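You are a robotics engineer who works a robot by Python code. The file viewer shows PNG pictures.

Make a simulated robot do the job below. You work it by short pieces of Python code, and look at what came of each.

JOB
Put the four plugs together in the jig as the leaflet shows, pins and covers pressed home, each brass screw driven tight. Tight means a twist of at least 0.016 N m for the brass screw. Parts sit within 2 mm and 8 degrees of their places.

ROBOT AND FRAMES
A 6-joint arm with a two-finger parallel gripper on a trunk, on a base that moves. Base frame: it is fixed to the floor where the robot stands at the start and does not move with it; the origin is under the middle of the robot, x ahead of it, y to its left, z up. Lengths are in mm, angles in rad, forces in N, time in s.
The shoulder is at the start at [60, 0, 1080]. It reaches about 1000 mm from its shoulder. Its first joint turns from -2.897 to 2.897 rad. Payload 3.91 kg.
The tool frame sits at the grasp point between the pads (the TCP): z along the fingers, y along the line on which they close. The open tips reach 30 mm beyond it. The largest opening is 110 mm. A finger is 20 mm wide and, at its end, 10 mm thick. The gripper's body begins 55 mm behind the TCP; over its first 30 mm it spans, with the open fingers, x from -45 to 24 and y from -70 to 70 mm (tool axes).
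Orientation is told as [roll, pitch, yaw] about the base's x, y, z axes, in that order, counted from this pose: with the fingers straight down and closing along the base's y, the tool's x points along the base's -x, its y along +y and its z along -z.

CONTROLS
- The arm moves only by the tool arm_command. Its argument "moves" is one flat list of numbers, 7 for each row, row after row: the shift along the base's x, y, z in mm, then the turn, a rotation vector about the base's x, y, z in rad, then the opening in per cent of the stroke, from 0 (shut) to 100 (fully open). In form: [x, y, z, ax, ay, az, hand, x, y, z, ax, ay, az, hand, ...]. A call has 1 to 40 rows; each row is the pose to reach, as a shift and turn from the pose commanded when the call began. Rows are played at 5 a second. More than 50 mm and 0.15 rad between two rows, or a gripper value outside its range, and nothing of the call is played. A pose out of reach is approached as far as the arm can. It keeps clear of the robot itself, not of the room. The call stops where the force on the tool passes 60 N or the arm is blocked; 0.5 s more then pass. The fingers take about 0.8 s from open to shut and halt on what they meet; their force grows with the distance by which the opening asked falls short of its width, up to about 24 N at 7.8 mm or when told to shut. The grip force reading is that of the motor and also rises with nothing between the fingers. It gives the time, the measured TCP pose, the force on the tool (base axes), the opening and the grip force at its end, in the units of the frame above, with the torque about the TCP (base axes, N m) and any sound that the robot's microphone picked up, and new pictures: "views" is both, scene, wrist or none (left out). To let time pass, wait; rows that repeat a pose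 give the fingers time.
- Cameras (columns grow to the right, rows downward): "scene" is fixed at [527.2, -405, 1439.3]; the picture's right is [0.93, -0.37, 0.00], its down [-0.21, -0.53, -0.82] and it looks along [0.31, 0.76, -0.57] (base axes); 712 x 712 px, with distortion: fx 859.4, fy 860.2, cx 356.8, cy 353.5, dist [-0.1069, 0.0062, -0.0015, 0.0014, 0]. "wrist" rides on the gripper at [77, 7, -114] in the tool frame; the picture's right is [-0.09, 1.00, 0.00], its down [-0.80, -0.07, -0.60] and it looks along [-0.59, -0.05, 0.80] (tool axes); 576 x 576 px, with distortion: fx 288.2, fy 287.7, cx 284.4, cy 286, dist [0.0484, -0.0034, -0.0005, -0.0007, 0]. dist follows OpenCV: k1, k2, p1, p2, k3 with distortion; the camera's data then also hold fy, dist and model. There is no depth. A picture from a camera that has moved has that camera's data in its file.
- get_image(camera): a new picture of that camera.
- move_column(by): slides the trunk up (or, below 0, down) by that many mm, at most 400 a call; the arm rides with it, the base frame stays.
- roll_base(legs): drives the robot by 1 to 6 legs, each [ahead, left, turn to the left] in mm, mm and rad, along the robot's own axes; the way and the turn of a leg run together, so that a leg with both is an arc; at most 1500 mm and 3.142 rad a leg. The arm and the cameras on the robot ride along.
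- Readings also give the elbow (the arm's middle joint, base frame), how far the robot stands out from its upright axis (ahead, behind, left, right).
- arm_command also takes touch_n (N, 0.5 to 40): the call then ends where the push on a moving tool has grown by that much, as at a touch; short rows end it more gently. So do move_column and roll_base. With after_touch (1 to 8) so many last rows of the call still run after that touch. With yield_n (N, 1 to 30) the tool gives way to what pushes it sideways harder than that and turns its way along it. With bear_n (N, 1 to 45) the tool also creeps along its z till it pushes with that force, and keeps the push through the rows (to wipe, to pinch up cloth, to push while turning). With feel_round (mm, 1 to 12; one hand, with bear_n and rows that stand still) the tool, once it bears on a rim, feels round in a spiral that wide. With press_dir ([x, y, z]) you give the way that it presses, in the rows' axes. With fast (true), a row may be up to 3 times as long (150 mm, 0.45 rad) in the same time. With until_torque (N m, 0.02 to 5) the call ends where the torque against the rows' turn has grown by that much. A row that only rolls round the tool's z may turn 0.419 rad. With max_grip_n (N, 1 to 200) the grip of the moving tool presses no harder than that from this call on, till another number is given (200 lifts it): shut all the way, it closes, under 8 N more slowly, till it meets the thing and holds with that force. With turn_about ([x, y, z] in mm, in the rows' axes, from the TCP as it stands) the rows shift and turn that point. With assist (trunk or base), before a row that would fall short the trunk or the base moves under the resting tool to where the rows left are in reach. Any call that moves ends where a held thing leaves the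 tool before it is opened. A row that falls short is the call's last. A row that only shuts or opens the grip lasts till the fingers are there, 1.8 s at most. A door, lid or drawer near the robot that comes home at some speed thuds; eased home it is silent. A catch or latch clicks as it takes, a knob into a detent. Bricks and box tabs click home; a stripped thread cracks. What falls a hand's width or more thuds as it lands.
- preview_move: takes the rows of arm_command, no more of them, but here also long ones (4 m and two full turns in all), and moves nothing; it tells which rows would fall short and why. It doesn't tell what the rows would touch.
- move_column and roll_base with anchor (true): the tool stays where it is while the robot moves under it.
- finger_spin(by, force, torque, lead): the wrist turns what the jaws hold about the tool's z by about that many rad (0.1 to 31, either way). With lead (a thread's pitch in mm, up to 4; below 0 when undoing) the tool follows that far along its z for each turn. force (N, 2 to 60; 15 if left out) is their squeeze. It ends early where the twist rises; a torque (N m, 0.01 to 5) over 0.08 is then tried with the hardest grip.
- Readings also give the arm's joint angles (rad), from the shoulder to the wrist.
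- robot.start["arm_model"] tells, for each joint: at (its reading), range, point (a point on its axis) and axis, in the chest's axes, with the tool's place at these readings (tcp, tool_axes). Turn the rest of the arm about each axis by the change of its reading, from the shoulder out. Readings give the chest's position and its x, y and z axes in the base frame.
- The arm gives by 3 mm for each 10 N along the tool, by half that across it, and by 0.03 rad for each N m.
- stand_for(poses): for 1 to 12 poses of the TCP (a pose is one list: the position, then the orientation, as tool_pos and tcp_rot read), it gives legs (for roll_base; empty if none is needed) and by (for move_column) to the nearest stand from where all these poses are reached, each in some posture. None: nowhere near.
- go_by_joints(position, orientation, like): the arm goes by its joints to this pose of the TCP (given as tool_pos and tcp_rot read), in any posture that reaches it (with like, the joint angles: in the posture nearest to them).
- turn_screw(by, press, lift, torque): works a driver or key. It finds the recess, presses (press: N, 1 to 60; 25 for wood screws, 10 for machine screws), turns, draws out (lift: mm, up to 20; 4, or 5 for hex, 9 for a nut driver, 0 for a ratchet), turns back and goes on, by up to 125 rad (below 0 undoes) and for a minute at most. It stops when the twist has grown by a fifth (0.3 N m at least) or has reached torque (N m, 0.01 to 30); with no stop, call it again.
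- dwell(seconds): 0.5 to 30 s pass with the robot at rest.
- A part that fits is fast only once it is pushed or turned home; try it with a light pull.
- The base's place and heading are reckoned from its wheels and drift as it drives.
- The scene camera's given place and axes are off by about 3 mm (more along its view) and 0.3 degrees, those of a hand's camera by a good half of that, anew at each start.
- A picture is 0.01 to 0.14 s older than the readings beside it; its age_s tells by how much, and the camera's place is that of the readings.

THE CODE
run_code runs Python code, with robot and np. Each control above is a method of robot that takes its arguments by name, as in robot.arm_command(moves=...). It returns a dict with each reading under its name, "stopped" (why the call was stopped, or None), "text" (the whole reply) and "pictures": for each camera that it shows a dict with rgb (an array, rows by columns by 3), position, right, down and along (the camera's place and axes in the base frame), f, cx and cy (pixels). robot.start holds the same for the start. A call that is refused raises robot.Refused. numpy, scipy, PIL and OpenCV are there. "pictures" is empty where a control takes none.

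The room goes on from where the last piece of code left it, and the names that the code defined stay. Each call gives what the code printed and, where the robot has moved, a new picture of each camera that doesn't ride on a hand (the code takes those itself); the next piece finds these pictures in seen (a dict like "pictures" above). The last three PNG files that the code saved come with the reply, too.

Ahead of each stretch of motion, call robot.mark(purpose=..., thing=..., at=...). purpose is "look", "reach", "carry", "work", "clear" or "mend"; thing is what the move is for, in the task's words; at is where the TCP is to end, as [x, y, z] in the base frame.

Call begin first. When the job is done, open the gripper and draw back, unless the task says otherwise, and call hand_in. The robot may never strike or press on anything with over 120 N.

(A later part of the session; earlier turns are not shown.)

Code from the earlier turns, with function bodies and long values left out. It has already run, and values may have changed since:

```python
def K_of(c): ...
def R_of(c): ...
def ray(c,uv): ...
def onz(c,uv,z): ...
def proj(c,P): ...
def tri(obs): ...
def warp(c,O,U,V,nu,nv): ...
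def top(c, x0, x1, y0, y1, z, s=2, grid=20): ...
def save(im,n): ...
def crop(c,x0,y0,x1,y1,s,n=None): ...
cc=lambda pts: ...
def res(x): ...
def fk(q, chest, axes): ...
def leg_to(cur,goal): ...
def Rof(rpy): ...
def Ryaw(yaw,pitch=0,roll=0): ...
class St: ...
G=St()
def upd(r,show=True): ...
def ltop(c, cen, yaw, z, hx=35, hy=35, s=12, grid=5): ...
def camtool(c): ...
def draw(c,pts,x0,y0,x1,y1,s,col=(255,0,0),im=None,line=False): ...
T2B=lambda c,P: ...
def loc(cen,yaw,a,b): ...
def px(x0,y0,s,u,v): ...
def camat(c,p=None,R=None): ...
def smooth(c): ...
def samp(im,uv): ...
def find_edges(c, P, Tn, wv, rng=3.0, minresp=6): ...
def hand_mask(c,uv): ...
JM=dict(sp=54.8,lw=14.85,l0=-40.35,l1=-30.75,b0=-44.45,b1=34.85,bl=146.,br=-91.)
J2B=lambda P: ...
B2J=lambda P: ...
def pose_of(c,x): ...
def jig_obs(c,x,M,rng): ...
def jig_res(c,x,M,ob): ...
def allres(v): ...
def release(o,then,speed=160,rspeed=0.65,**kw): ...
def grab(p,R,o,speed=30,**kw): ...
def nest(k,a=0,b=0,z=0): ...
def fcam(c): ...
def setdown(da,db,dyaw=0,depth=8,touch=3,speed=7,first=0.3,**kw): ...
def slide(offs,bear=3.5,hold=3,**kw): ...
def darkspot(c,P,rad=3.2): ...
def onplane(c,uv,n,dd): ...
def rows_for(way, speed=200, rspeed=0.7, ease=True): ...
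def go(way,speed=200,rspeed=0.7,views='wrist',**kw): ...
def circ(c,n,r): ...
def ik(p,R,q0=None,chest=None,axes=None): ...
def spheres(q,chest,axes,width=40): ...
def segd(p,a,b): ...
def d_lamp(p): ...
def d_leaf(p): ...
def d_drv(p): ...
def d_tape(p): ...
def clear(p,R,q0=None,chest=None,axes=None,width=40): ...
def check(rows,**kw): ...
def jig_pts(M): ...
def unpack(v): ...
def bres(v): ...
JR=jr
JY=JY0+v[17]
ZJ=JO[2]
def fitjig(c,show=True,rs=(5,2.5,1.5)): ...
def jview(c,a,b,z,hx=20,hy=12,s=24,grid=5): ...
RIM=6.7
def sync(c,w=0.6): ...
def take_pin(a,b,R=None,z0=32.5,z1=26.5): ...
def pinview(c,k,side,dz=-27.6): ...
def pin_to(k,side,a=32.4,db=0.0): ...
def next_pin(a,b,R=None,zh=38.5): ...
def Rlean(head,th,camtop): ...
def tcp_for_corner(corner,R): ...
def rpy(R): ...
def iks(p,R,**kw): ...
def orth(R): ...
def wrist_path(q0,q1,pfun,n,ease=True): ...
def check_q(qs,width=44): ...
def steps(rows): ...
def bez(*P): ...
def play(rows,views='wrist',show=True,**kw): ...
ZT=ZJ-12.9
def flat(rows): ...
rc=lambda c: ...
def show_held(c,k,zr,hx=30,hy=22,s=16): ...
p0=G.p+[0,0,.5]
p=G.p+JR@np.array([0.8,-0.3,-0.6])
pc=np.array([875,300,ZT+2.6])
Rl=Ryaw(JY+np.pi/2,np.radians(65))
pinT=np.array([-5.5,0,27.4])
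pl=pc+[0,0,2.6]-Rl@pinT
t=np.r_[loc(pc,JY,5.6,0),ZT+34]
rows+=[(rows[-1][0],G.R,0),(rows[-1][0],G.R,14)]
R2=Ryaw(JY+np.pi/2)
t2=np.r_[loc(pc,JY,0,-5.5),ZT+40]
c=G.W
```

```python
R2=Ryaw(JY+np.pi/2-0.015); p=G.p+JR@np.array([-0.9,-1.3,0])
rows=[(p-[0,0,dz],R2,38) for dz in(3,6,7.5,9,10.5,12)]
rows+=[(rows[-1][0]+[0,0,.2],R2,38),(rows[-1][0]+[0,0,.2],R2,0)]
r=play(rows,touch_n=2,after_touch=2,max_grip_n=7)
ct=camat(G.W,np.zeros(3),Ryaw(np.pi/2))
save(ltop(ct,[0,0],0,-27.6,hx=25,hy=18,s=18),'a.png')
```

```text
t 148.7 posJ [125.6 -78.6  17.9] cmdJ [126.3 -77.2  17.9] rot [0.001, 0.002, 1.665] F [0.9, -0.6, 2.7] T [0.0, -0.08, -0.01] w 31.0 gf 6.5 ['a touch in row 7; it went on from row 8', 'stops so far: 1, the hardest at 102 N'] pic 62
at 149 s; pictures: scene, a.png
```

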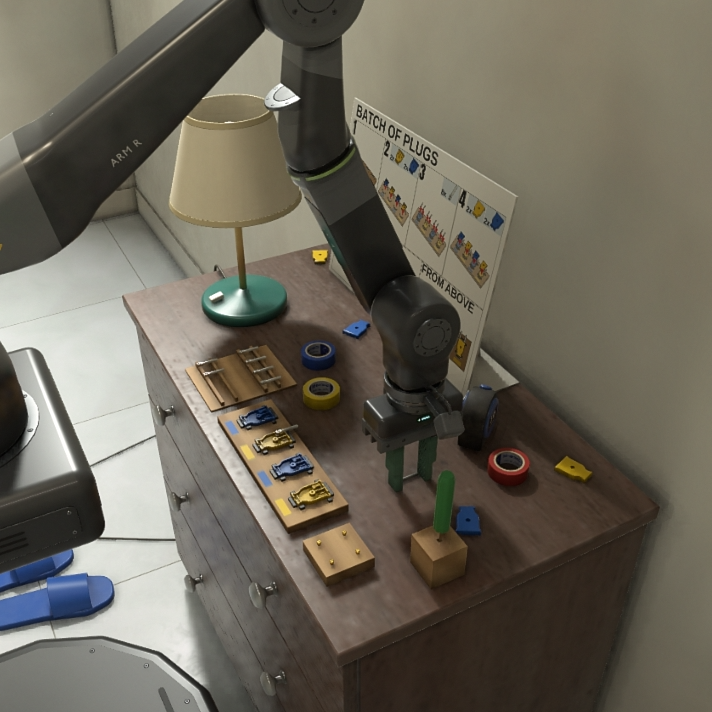

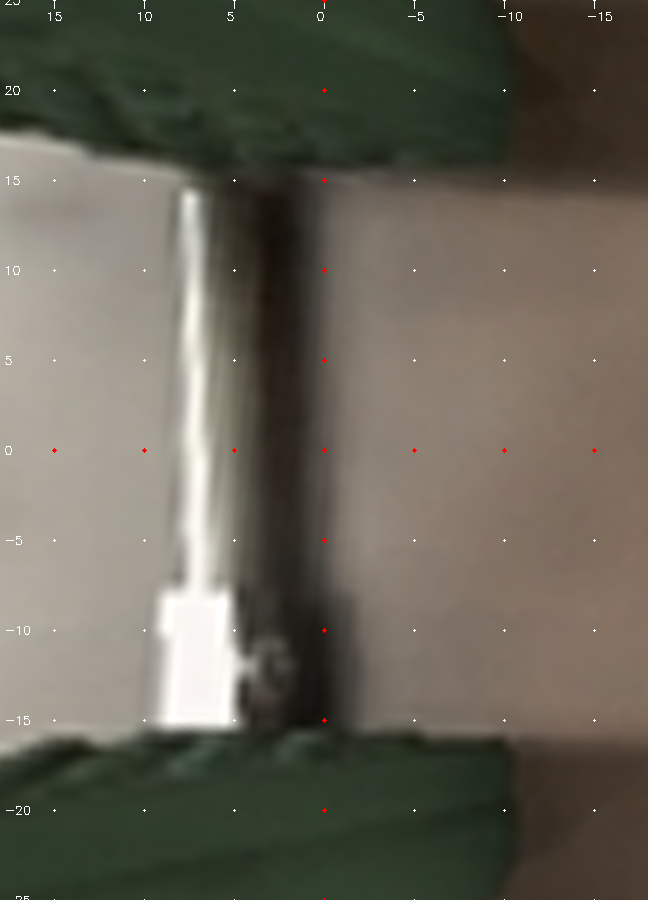

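```python
pinT=np.array([-6.2,0,27.6]); pw=G.p+G.R@pinT; hy=JY+np.pi/2-0.015
rows=[(G.p+[0,0,3],G.R,0)]
S_=np.cumsum([.4,.8,1,1,1,1,1,1,.8,.4]);S_=S_/S_[-1]
for s in S_:
    R=Ryaw(hy,np.radians(66)*s); rows.append((pw+[0,0,8-1*s]-R@pinT,R,0))
print(steps(rows),check(rows),robot.preview_move(moves=flat(rows))['text'])
r=play(rows);print(r['joint angles'])
p=G.p.copy()
rows=[(p-[0,0,dz],G.R,0) for dz in np.arange(1,8.1,1)]
r=play(rows,touch_n=1.5)
crop(G.W,220,200,350,300,9,'a.png')
print('pin axis over table',(np.array(r['tool_pos'])+G.R@pinT)[2]-ZT)
```

```text
(np.float64(5.5), np.float64(0.137)) {'lamp': (132, 'forearm', 10), 'leaflet': (96, 'body', 10), 'driver': (28, 'camera', 0), 'tape': (35, 'body', 6)} every row is in reach
t 151.5 posJ [127.6 -49.3  13.4] cmdJ [126.7 -48.4  14.2] rot [0.009, 1.16, 1.668] F [-0.4, -0.9, -0.2] T [-0.04, 0.01, -0.03] w 31.0 gf 6.4 ['stops so far: 1, the hardest at 102 N'] pic 63
[-0.29, 1.496, 0.0, 1.475, -1.19, 1.218, -0.175]
t 153.2 posJ [126.1 -48.8   7.8] cmdJ [126.7 -48.4   7.8] rot [0.009, 1.162, 1.668] F [-0.2, -1.1, 1.5] T [-0.04, -0.02, 0.01] w 31.0 gf 6.7 ['stops so far: 1, the hardest at 102 N', 'stopped in row 6: the force on the tool changed by as much as was aske'] pic 64
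pin axis over table 3.8228663903521465
at 153 s; pictures: scene, a.png
```

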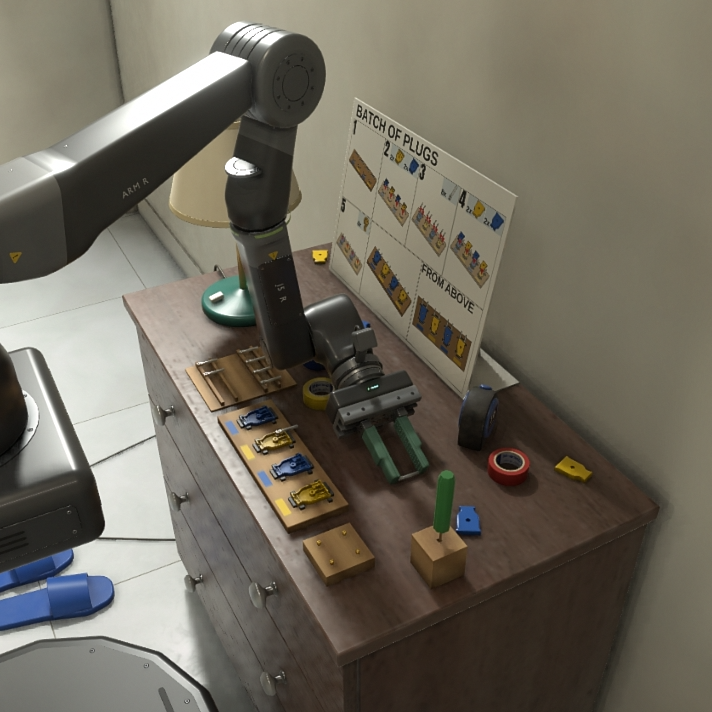

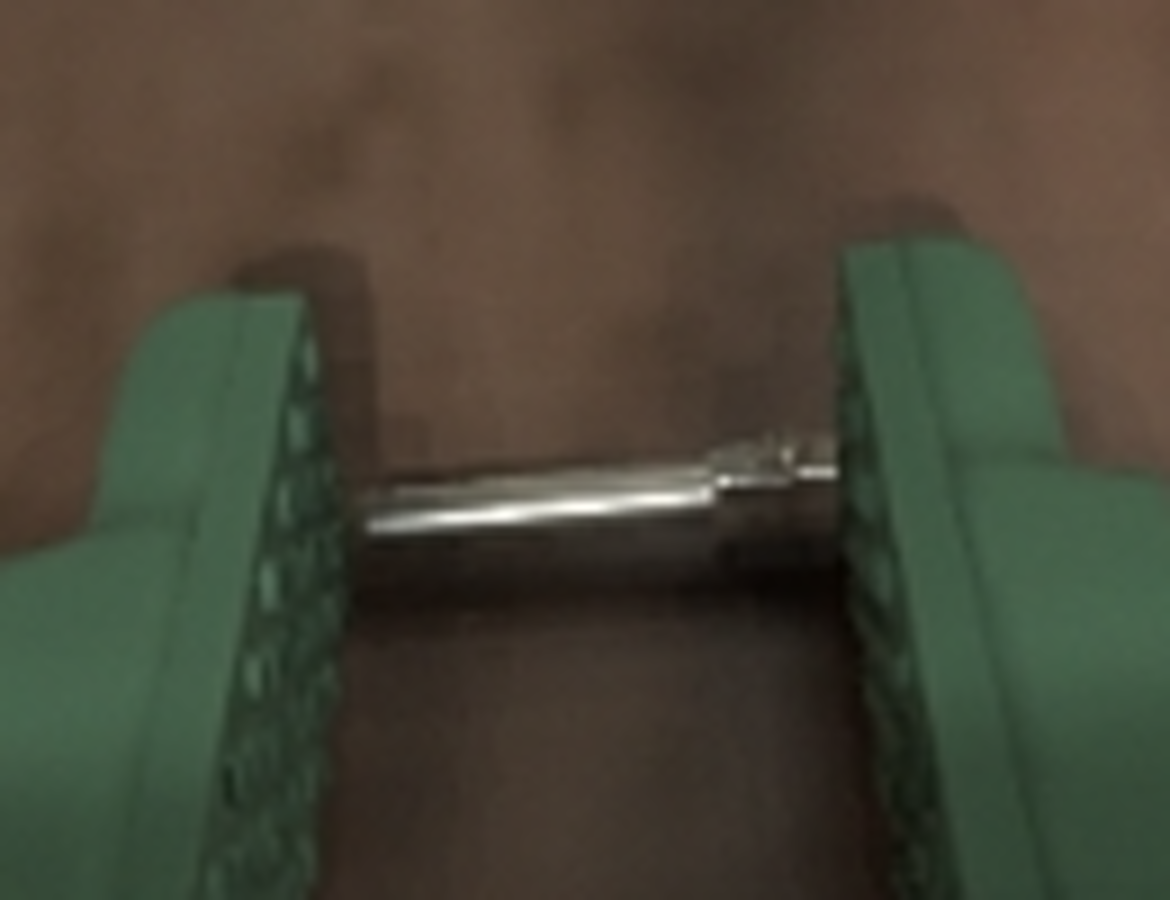

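```python
r=play([(G.p+[0,0,.4],G.R,40)],max_grip_n=200)
A=crop(G.W,220,200,350,300,6)
pw=G.mp+G.R@pinT; t=np.r_[loc(pw,JY,8.3,0),ZT+42]
p1=G.p+[0,0,10]; qa,e=ik(p1,G.R); qb,e=ik(t,Ryaw(JY),[0,1.2,0,1.5,0,.5,0])
rw,qs=wrist_path(qa,qb,bez(p1,p1+[0,0,22],t+[0,0,14],t),18)
rows=[(G.p+[0,0,4],G.R,40),(p1,G.R,40)]+[(p,R,40 if i<8 else 14) for i,(p,R) in enumerate(rw)]; rows[-1]=(t,Ryaw(JY),14)
ck=check_q(qs,40);print(steps(rows),ck); pv=robot.preview_move(moves=flat(rows))['text'];print(pv)
print([round(min((p+R@[x,y,30])[2] for x in(-10,10) for y in(-o/2-10,o/2+10))-ZT) for p,R,o in rows])
save(A,'b.png')
assert pv.startswith('every row') and steps(rows)[1]<.15
r=play(rows)
c=G.W; save(np.hstack([ltop(rc(c),c['tp'],JY,ZT+z,hx=28,hy=12,s=20) for z in(2.7,5.1)]),'a.png')
```

```text
t 154.0 posJ [126.4 -48.9   9.2] cmdJ [126.7 -48.4   8.2] rot [0.0, 1.154, 1.663] F [0.2, 0.3, -0.3] T [-0.01, 0.02, 0.02] w 39.7 gf 0.0 ['stops so far: 1, the hardest at 102 N'] pic 65
(np.float64(6.0), np.float64(0.12)) {'lamp': (131, 'forearm', 1), 'leaflet': (85, 'body', 5), 'driver': (76, 'body', 17), 'tape': (22, 'body', 4), 'table': (-15, 'finger', 17)}
every row is in reach
[4, 10, 10, 11, 12, 12, 13, 13, 13, 14, 16, 17, 17, 17, 16, 16, 15, 14, 13, 12]
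t 158.3 posJ [133.9 -73.   31. ] cmdJ [134.3 -71.6  29.1] rot [0.001, 0.009, 0.109] F [0.2, 0.5, -0.5] T [0.0, 0.0, 0.02] w 14.0 gf 0.2 ['stops so far: 1, the hardest at 102 N'] pic 66
at 158 s; pictures: scene, b.png, a.png
```

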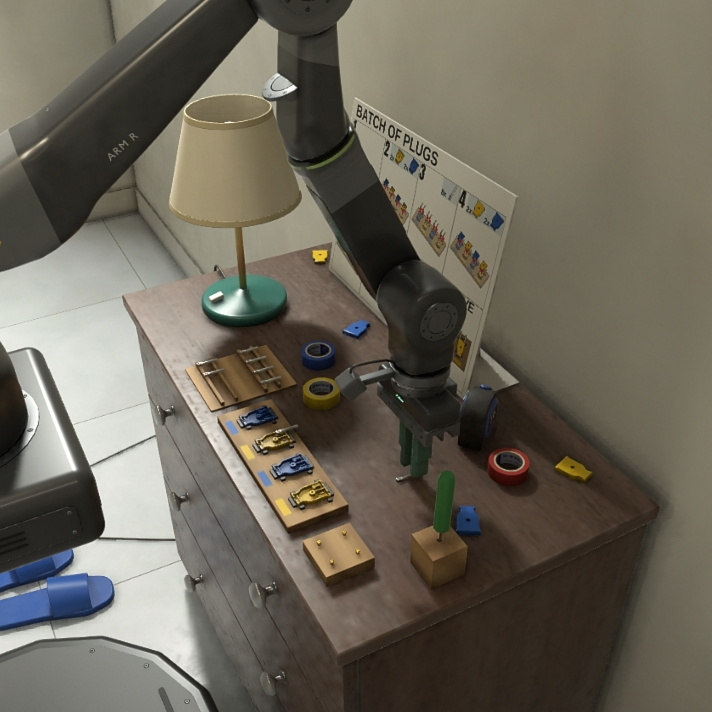

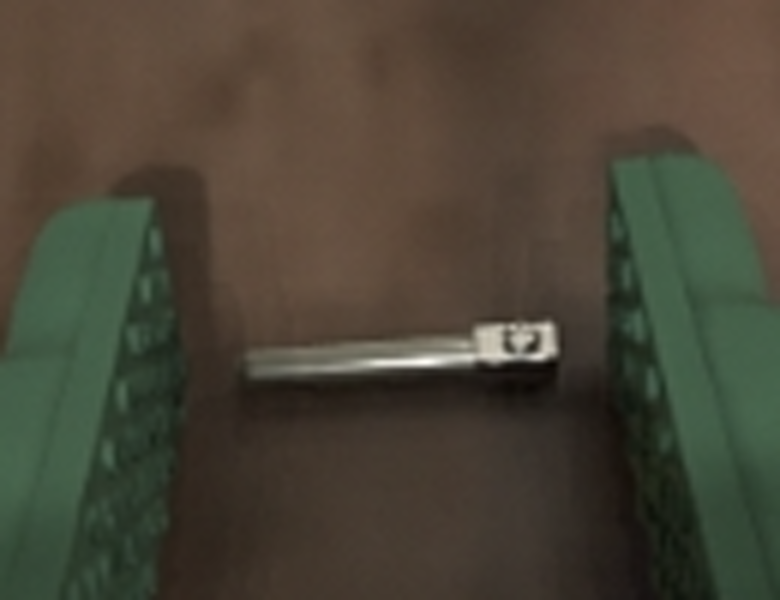

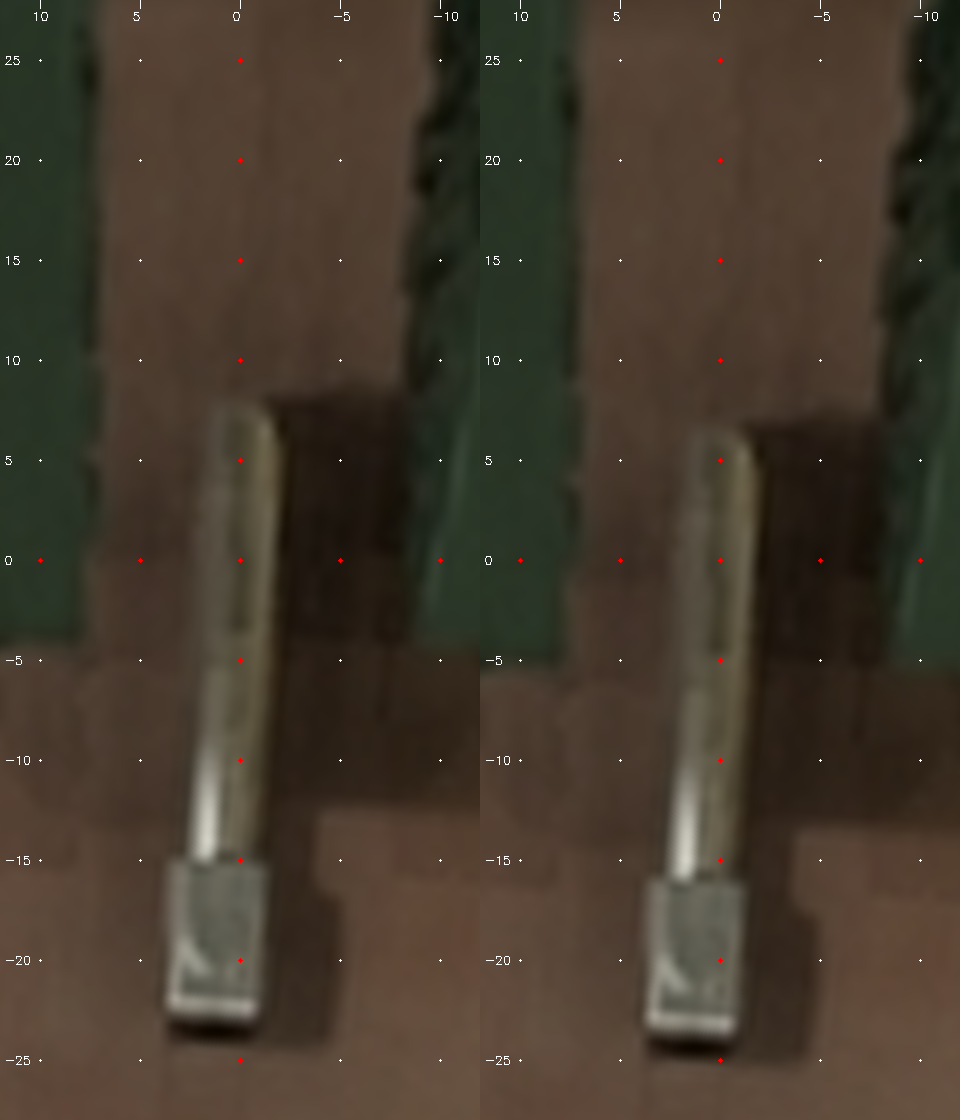

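```python
G.p[2]+=1.2
p=G.p+JR@np.array([0.1,0.5,0]); R=Ryaw(JY-0.045)
rows=[(p-[0,0,dz],R,14) for dz in(4,8,10,11.5,13,14.5,16)]
rows+=[(rows[-1][0]+[0,0,.4],R,14),(rows[-1][0]+[0,0,.4],R,0)]
r=play(rows,touch_n=2,after_touch=2)
assert 1.5<r['width']<4.5
def pin_to(k,side,a=32.4,db=0.0):
    t=nest(k,a,0.35+9.35*side+db,38.5)
    robot.mark(purpose='carry',thing='pin',at=list(t-[0,0,4]))
    d=t-G.p;d[2]=0;d/=np.linalg.norm(d)
    r=go([(np.r_[G.p[:2],ZJ+49],G.R,0,80),(t-d*4+[0,0,11],Ryaw(JY),0),(t,Ryaw(JY),0,50)],speed=160)
    fitjig(G.W); save(pinview(G.W,k,side),'a.png'); return r
r=pin_to(2,-1,a=32.6,db=0.2)
```

```text
t 161.2 posJ [134.8 -71.5  17.9] cmdJ [134.4 -71.1  17.9] rot [0.001, 0.006, 0.064] F [-1.0, 0.9, 1.4] T [0.0, 0.0, -0.02] w 3.1 gf 24.5 ['a touch in row 8; it went on from row 9', 'stops so far: 1, the hardest at 102 N'] pic 67
t 163.5 posJ [31.1 46.6 37.3] cmdJ [32.6 46.1 38.5] rot [0.002, 0.009, 0.109] F [1.2, -0.4, -1.0] T [-0.01, -0.02, 0.0] w 3.1 gf 24.4 ['stops so far: 1, the hardest at 102 N'] pic 68
jigfit n 217 med 0.08 dp [-1.27  0.32 -0.96] drot [0.0032 0.0104 0.0031] tcp in jig [31.33 46.41 37.54]
at 163 s; pictures: scene, a.png
```

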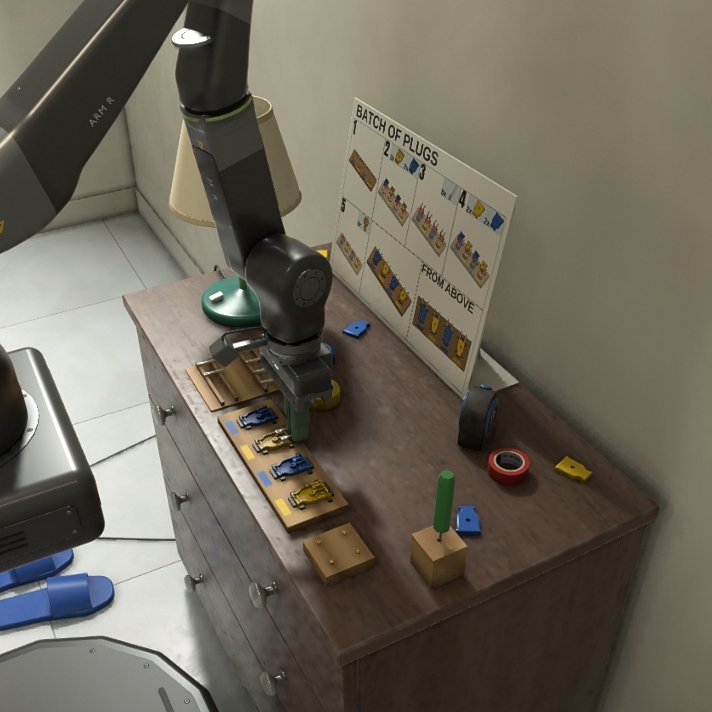

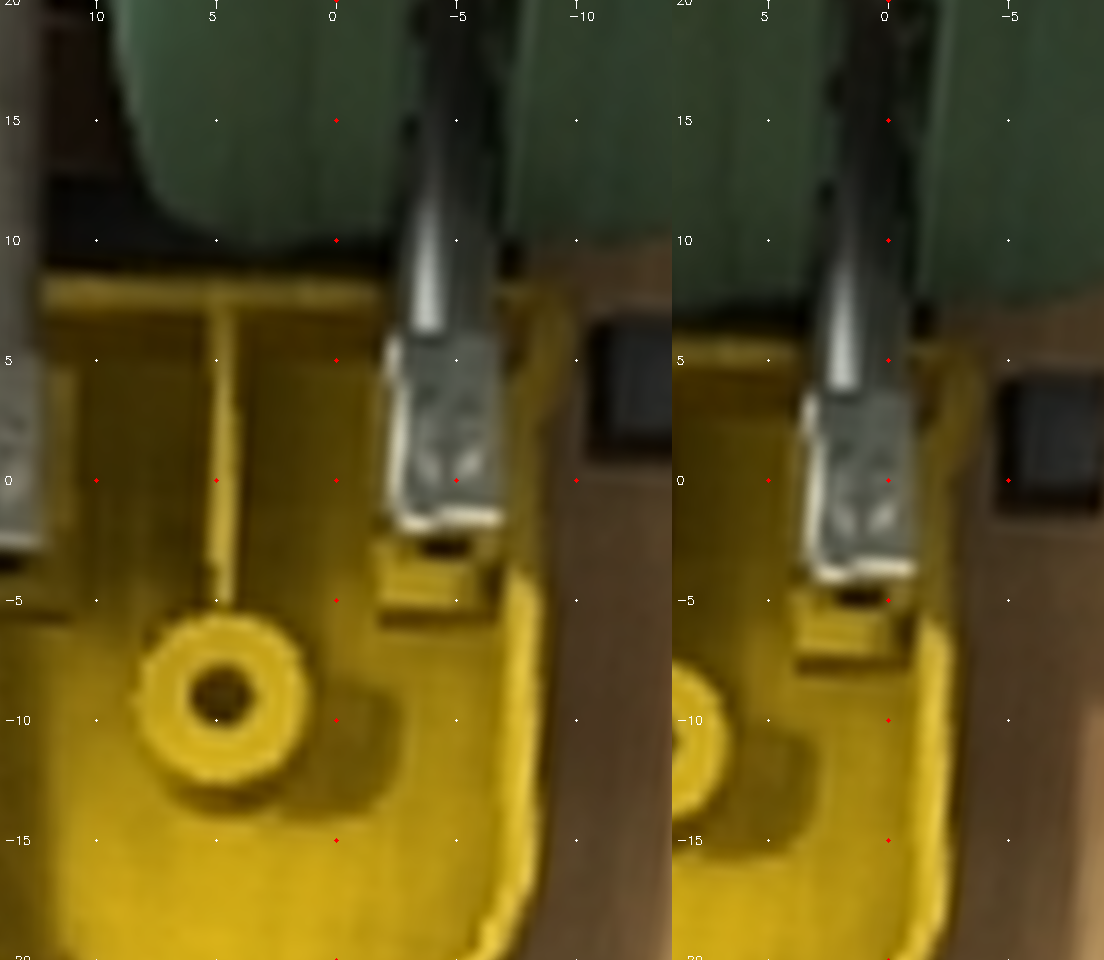

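```python
r=setdown(0.3,0.0,depth=7,touch=3,speed=6)
save(pinview(G.W,2,-1),'a.png')
```

```text
t 165.2 posJ [30.8 46.6 34.2] cmdJ [32.9 46.1 34.2] rot [0.007, 0.004, 0.108] F [1.0, 0.2, -0.7] T [0.0, -0.09, -0.01] w 3.1 gf 24.0 ['heard: snap', 'stops so far: 1, the hardest at 102 N', 'stopped in row 6: the force on the tool changed by as much as was aske'] pic 69
jigfit n 214 med 0.078 dp [-1.37  0.08  0.65] drot [0.0038 0.0066 0.0028] tcp in jig [31.53 46.17 34.86]
at 165 s; pictures: scene, a.png
```

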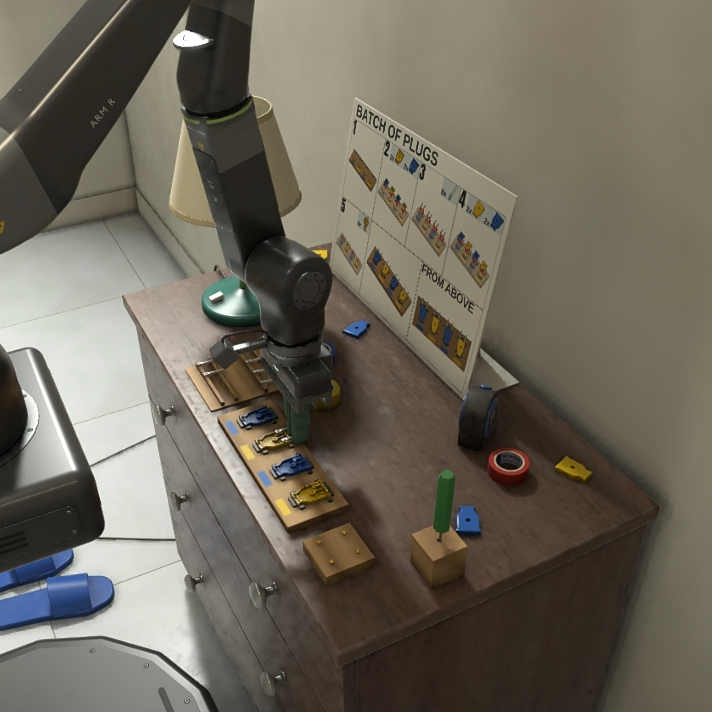

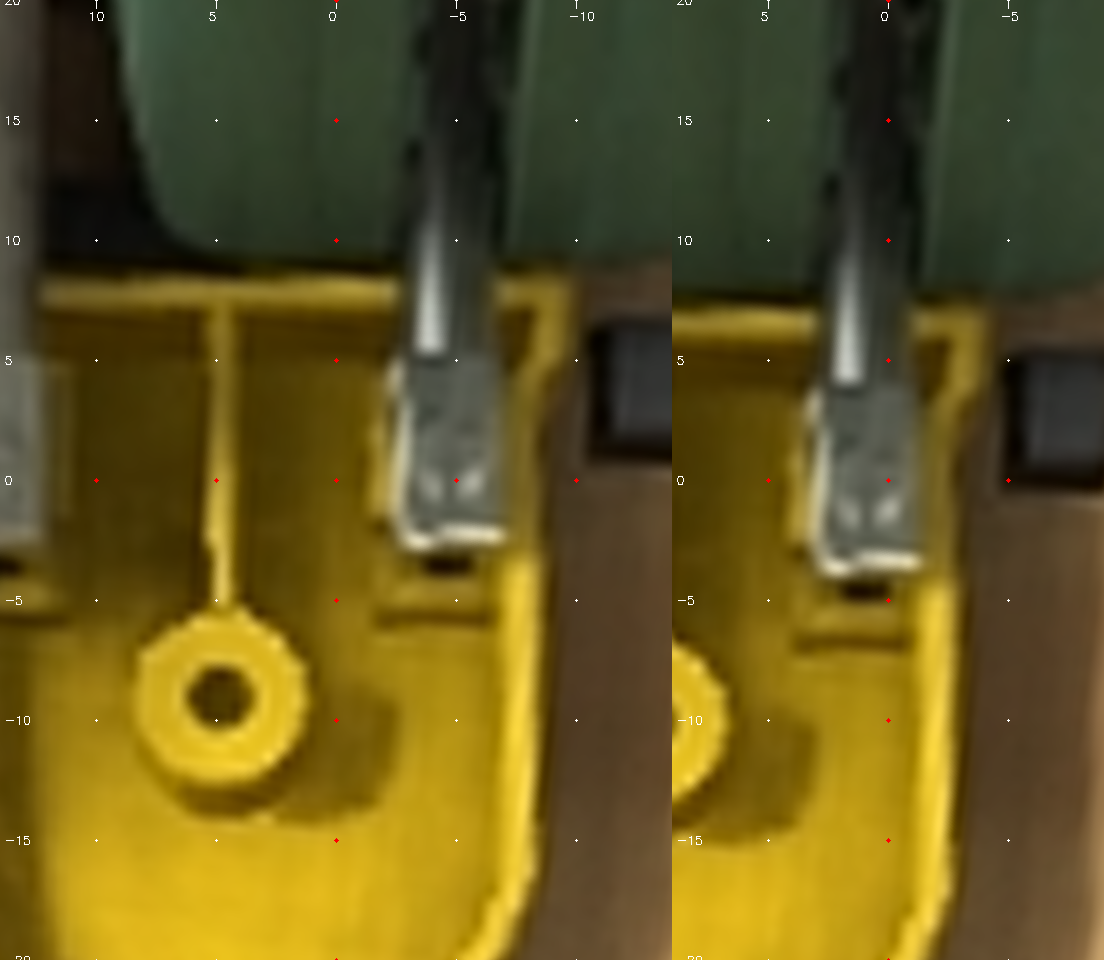

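```python
def let_go_pin():
    robot.mark(purpose='clear',thing='pin',at=list(G.p+[0,0,14]))
    p=G.p+JR@np.array([.6,0,0])
    r=play([(G.p.copy(),G.R,6.4),(p+[0,0,1],G.R,6.4),(p+[0,0,6],G.R,6.4),(p+[0,0,14],G.R,6.4)])
    fitjig(G.W); return r
def next_pin(a,b,k,R=None,zh=38.5):
    R=Ryaw(JY) if R is None else R
    let_go_pin(); A=jview(G.W,20,(k-1)*JM['sp'],RIM,hx=26,hy=18,s=20)
    t=J2B([a,b,zh]);d=t-G.p;d[2]=0;d/=np.linalg.norm(d)
    robot.mark(purpose='reach',thing='pin',at=list(J2B([a,b,29])))
    rows=rows_for([(t-d*8+[0,0,10],R,14),(t,R,14,60)],speed=170); ck=check(rows);print(ck['lamp']); assert ck['lamp'][0]>12
    r=play(rows)
    c=G.W; pm=(c['cp']+c['tp'])/2; cam=camat(c,pm,c['tR']); cen=pm+c['tR'][:,2]*28
    save(np.hstack([A]+[ltop(cam,cen,JY,ZJ+z,hx=26,hy=10,s=20) for z in(1,3.3)]),'a.png')
    return r
r=next_pin(-4.2,236.4,2)
```

```text
t 166.5 posJ [31.6 45.  48.6] cmdJ [33.5 46.1 48.2] rot [0.003, 0.007, 0.11] F [0.1, 0.0, -0.9] T [-0.01, -0.02, 0.03] w 7.3 gf 0.0 ['stops so far: 1, the hardest at 102 N'] pic 70
jigfit n 221 med 0.064 dp [-1.81 -1.02  0.9 ] drot [0.0034 0.0079 0.0029] tcp in jig [31.69 45.07 49.11]
(50, 'body', 6)
t 168.4 posJ [ -5.7 236.1  39. ] cmdJ [ -4.2 236.4  38.5] rot [0.001, 0.007, 0.11] F [-0.5, 0.3, -0.1] T [0.01, -0.03, -0.02] w 14.3 gf 0.0 ['stops so far: 1, the hardest at 102 N'] pic 71
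at 168 s; pictures: scene, a.png
```

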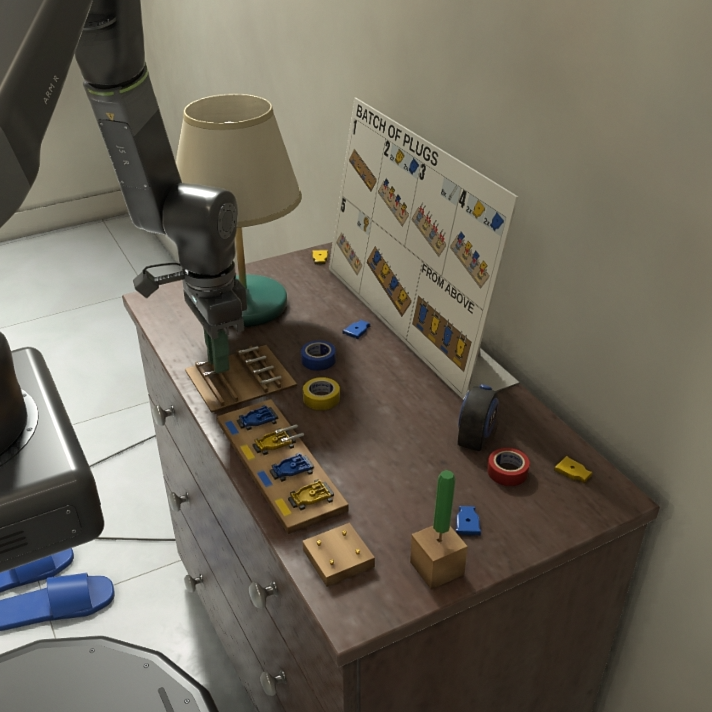

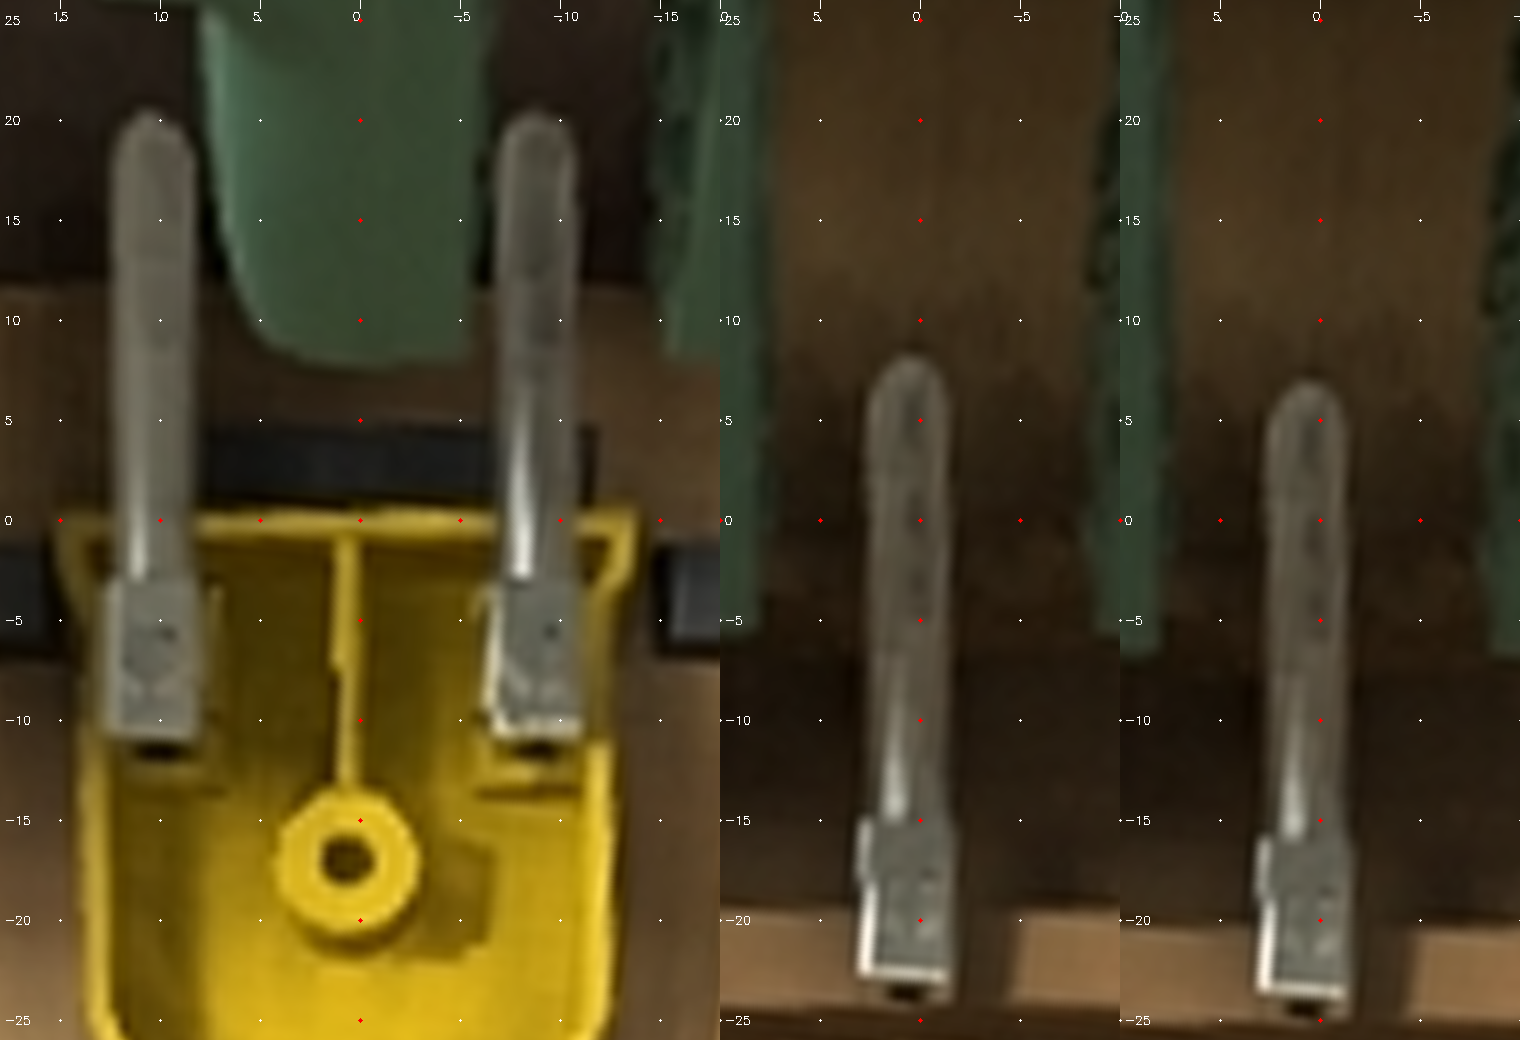

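```python
def grip_pin(da,db):
    q=B2J(G.p); r=take_pin(q[0]+da,q[1]+db,R=G.R); assert 1.5<r['width']<4.5; return r
G.p=G.p+JR@np.array([-1.0,-0.2,0])
grip_pin(0.9,0.8)
r=pin_to(3,1,a=33.2,db=-0.5)
```

```text
t 170.8 posJ [ -4.3 237.2  28.7] cmdJ [ -4.3 237.   28.7] rot [0.001, 0.009, 0.11] F [0.7, -0.1, -0.2] T [0.0, -0.01, 0.03] w 2.9 gf 24.0 ['a touch in row 7; it went on from row 8', 'stops so far: 1, the hardest at 102 N'] pic 72
t 172.7 posJ [ 35.2 119.9  38.7] cmdJ [ 33.2 119.   38.5] rot [0.0, 0.004, 0.109] F [0.2, 0.5, -1.0] T [-0.03, 0.07, 0.04] w 2.9 gf 24.4 ['stops so far: 1, the hardest at 102 N'] pic 73
jigfit n 141 med 0.139 dp [-0.11 -0.02  0.92] drot [-0.0029 -0.0005  0.0028] tcp in jig [ 33.09 118.96  39.42]
at 173 s; pictures: scene, a.png
```

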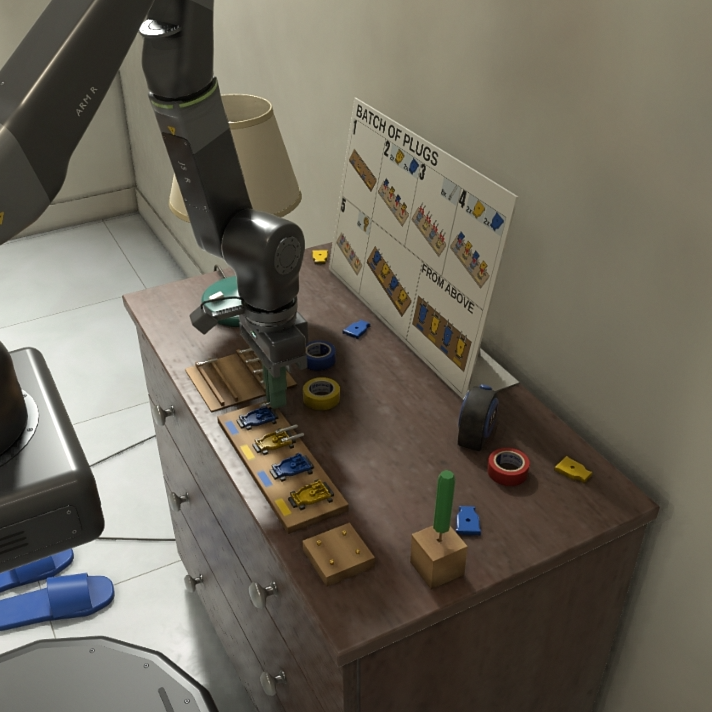

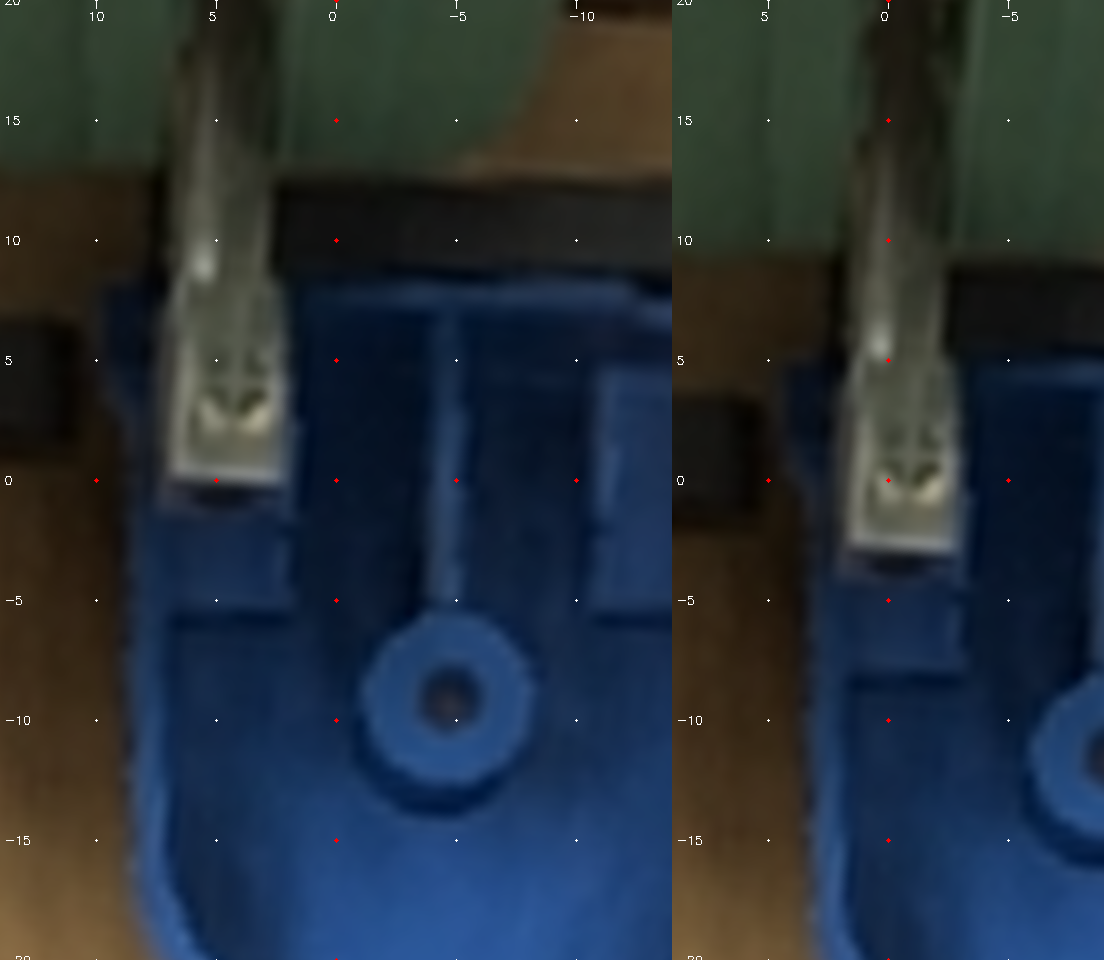

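```python
r=setdown(-0.45,-0.25,depth=8,touch=3,speed=6)
save(pinview(G.W,3,1),'a.png')
```

```text
t 174.8 posJ [ 32.3 118.2  33.7] cmdJ [ 32.8 118.7  33.7] rot [0.002, 0.004, 0.109] F [-0.2, 0.2, 2.3] T [0.02, 0.04, -0.02] w 2.9 gf 24.3 ['stops so far: 1, the hardest at 102 N', 'stopped in row 8: the force on the tool changed by as much as was aske'] pic 74
jigfit n 139 med 0.126 dp [-0.43 -0.59  0.37] drot [-0.0031  0.0004  0.0019] tcp in jig [ 32.32 118.14  34.09]
at 175 s; pictures: scene, a.png
```

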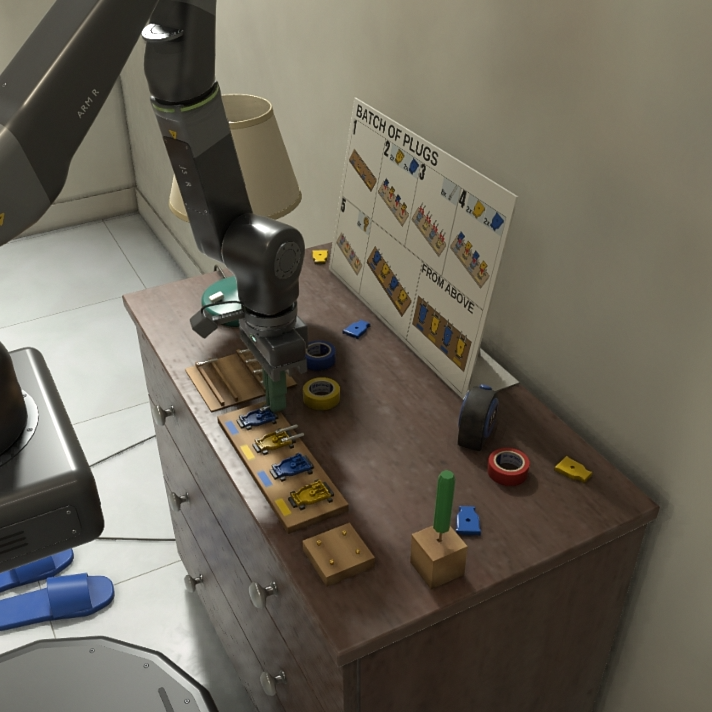

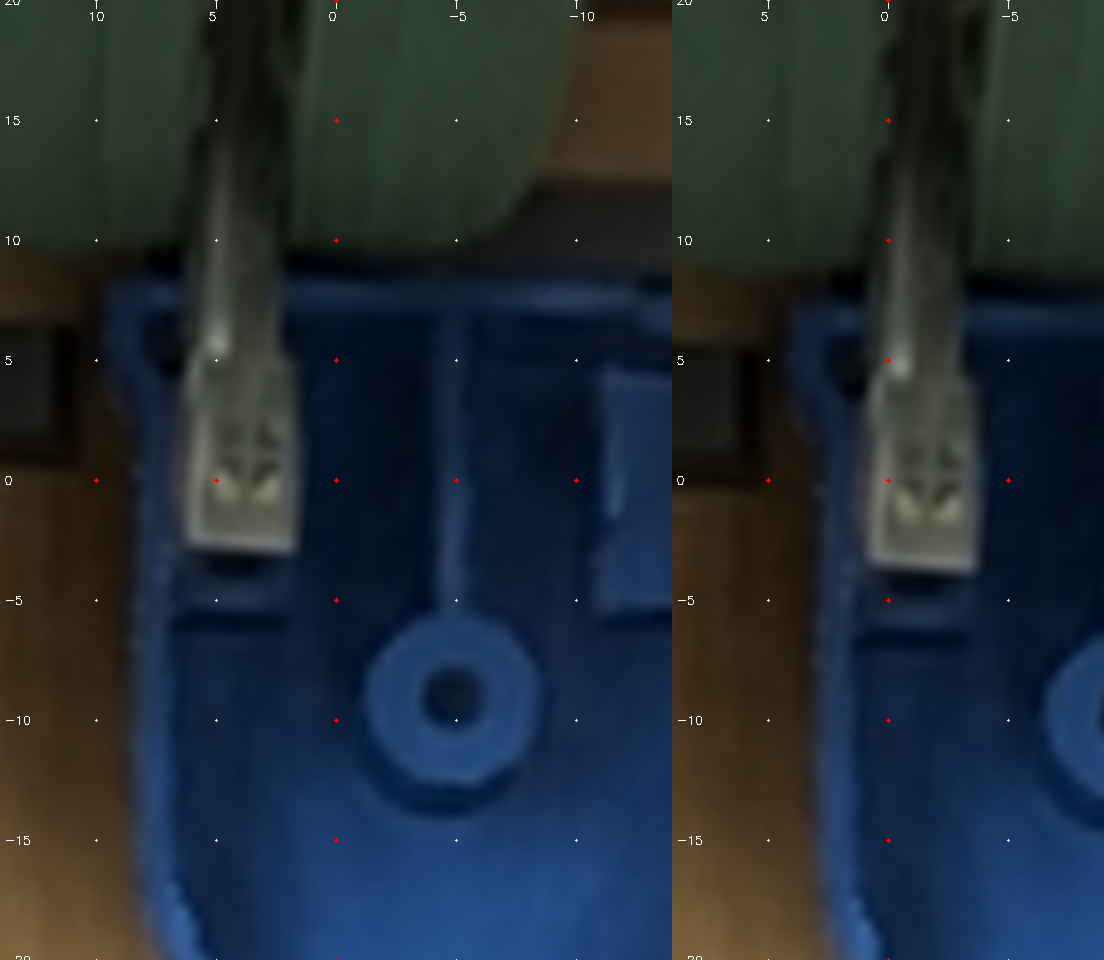

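```python
robot.mark(purpose='mend',thing='pin',at=list(G.p))
p=G.p+JR@np.array([0.2,0.3,0.9])
r=play([(G.p.copy(),G.R,6.4),(p,G.R,6.4)])
fitjig(G.W)
save(np.hstack([jview(G.W,20,109.8+6,RIM,hx=24,hy=12,s=22),jview(G.W,20,109.8+9,9.1,hx=24,hy=8,s=22)]),'a.png')
```

```text
t 175.7 posJ [ 33.5 119.7  35.5] cmdJ [ 33.  119.   34.6] rot [0.0, 0.006, 0.109] F [-1.3, 0.5, 0.6] T [0.01, 0.01, 0.0] w 7.3 gf 0.0 ['stops so far: 1, the hardest at 102 N'] pic 75
jigfit n 138 med 0.128 dp [-0.51 -0.29  0.27] drot [-0.004   0.0001  0.002 ] tcp in jig [ 32.44 118.74  34.88]
at 176 s; pictures: scene, a.png
```

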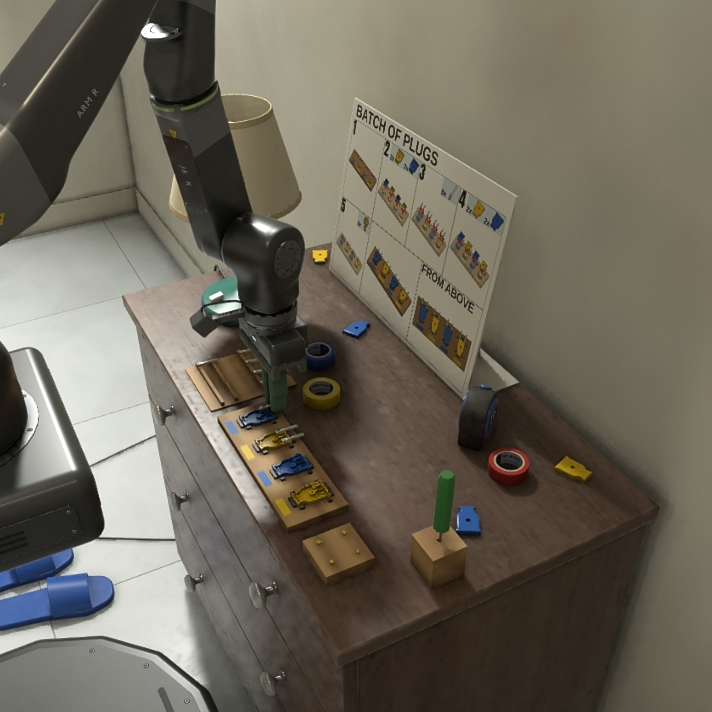

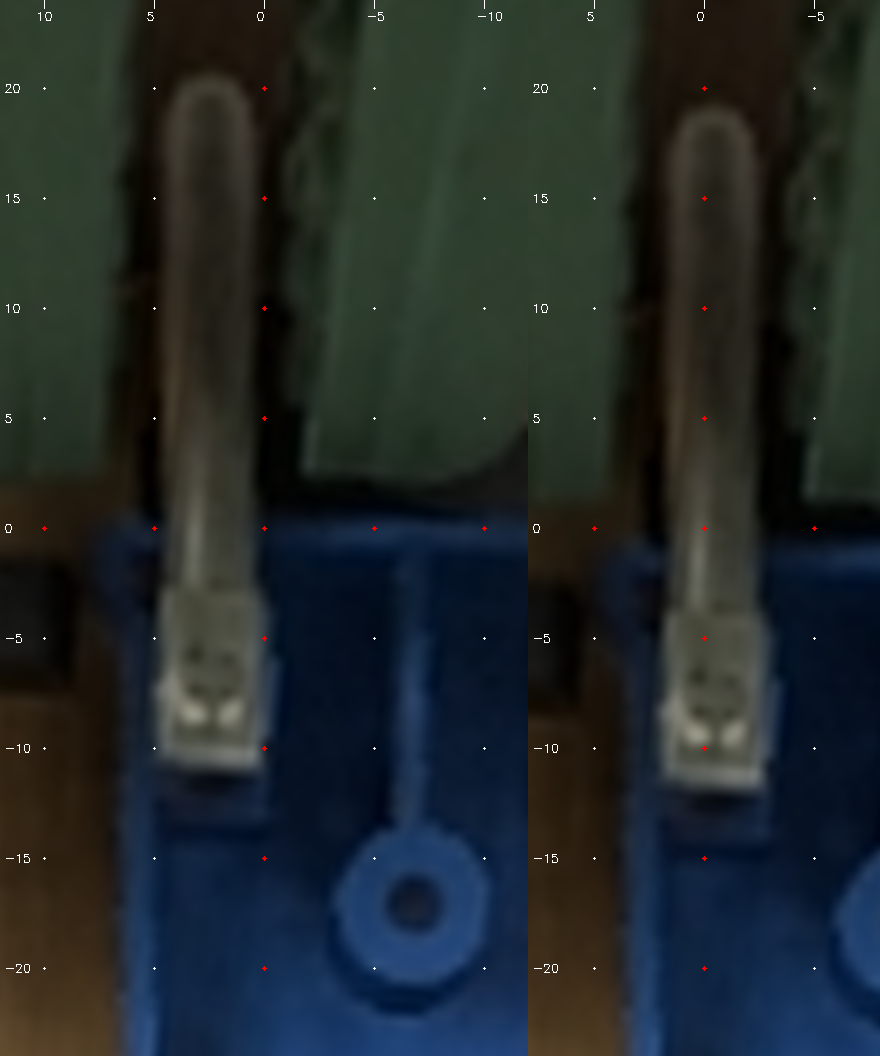

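```python
r=play([(G.p+[0,0,.3],G.R,6.4),(G.p+[0,0,.3],G.R,0)])
robot.mark(purpose='work',thing='pin',at=list(G.p-[0,0,1]))
if 'snap' not in r['text']: r=slide([(0,0)],hold=4,bear=4.5)
save(pinview(G.W,3,1) if 'fp' in G.W else crop(G.W,220,150,350,300,7),'a.png')
```

```text
t 176.4 posJ [ 31.6 119.1  34.6] cmdJ [ 33.  119.   34.9] rot [0.0, 0.006, 0.109] F [0.2, 0.0, 0.0] T [0.01, 0.01, -0.03] w 2.8 gf 23.3 ['stops so far: 1, the hardest at 102 N'] pic 76
t 177.6 posJ [ 32.9 118.2  32.4] cmdJ [ 33.  119.   32.4] rot [-0.003, 0.007, 0.109] F [0.5, 0.6, 4.7] T [-0.02, 0.06, -0.02] w 2.8 gf 24.0 ['mean force: [0.4, -0.03, 2.73]', 'heard: snap', 'stops so far: 1, the hardest at 102 N'] pic 77
jigfit n 137 med 0.137 dp [-0.68 -0.05  0.84] drot [-0.0047  0.0022  0.0018] tcp in jig [ 32.27 118.98  33.25]
at 178 s; pictures: scene, a.png
```

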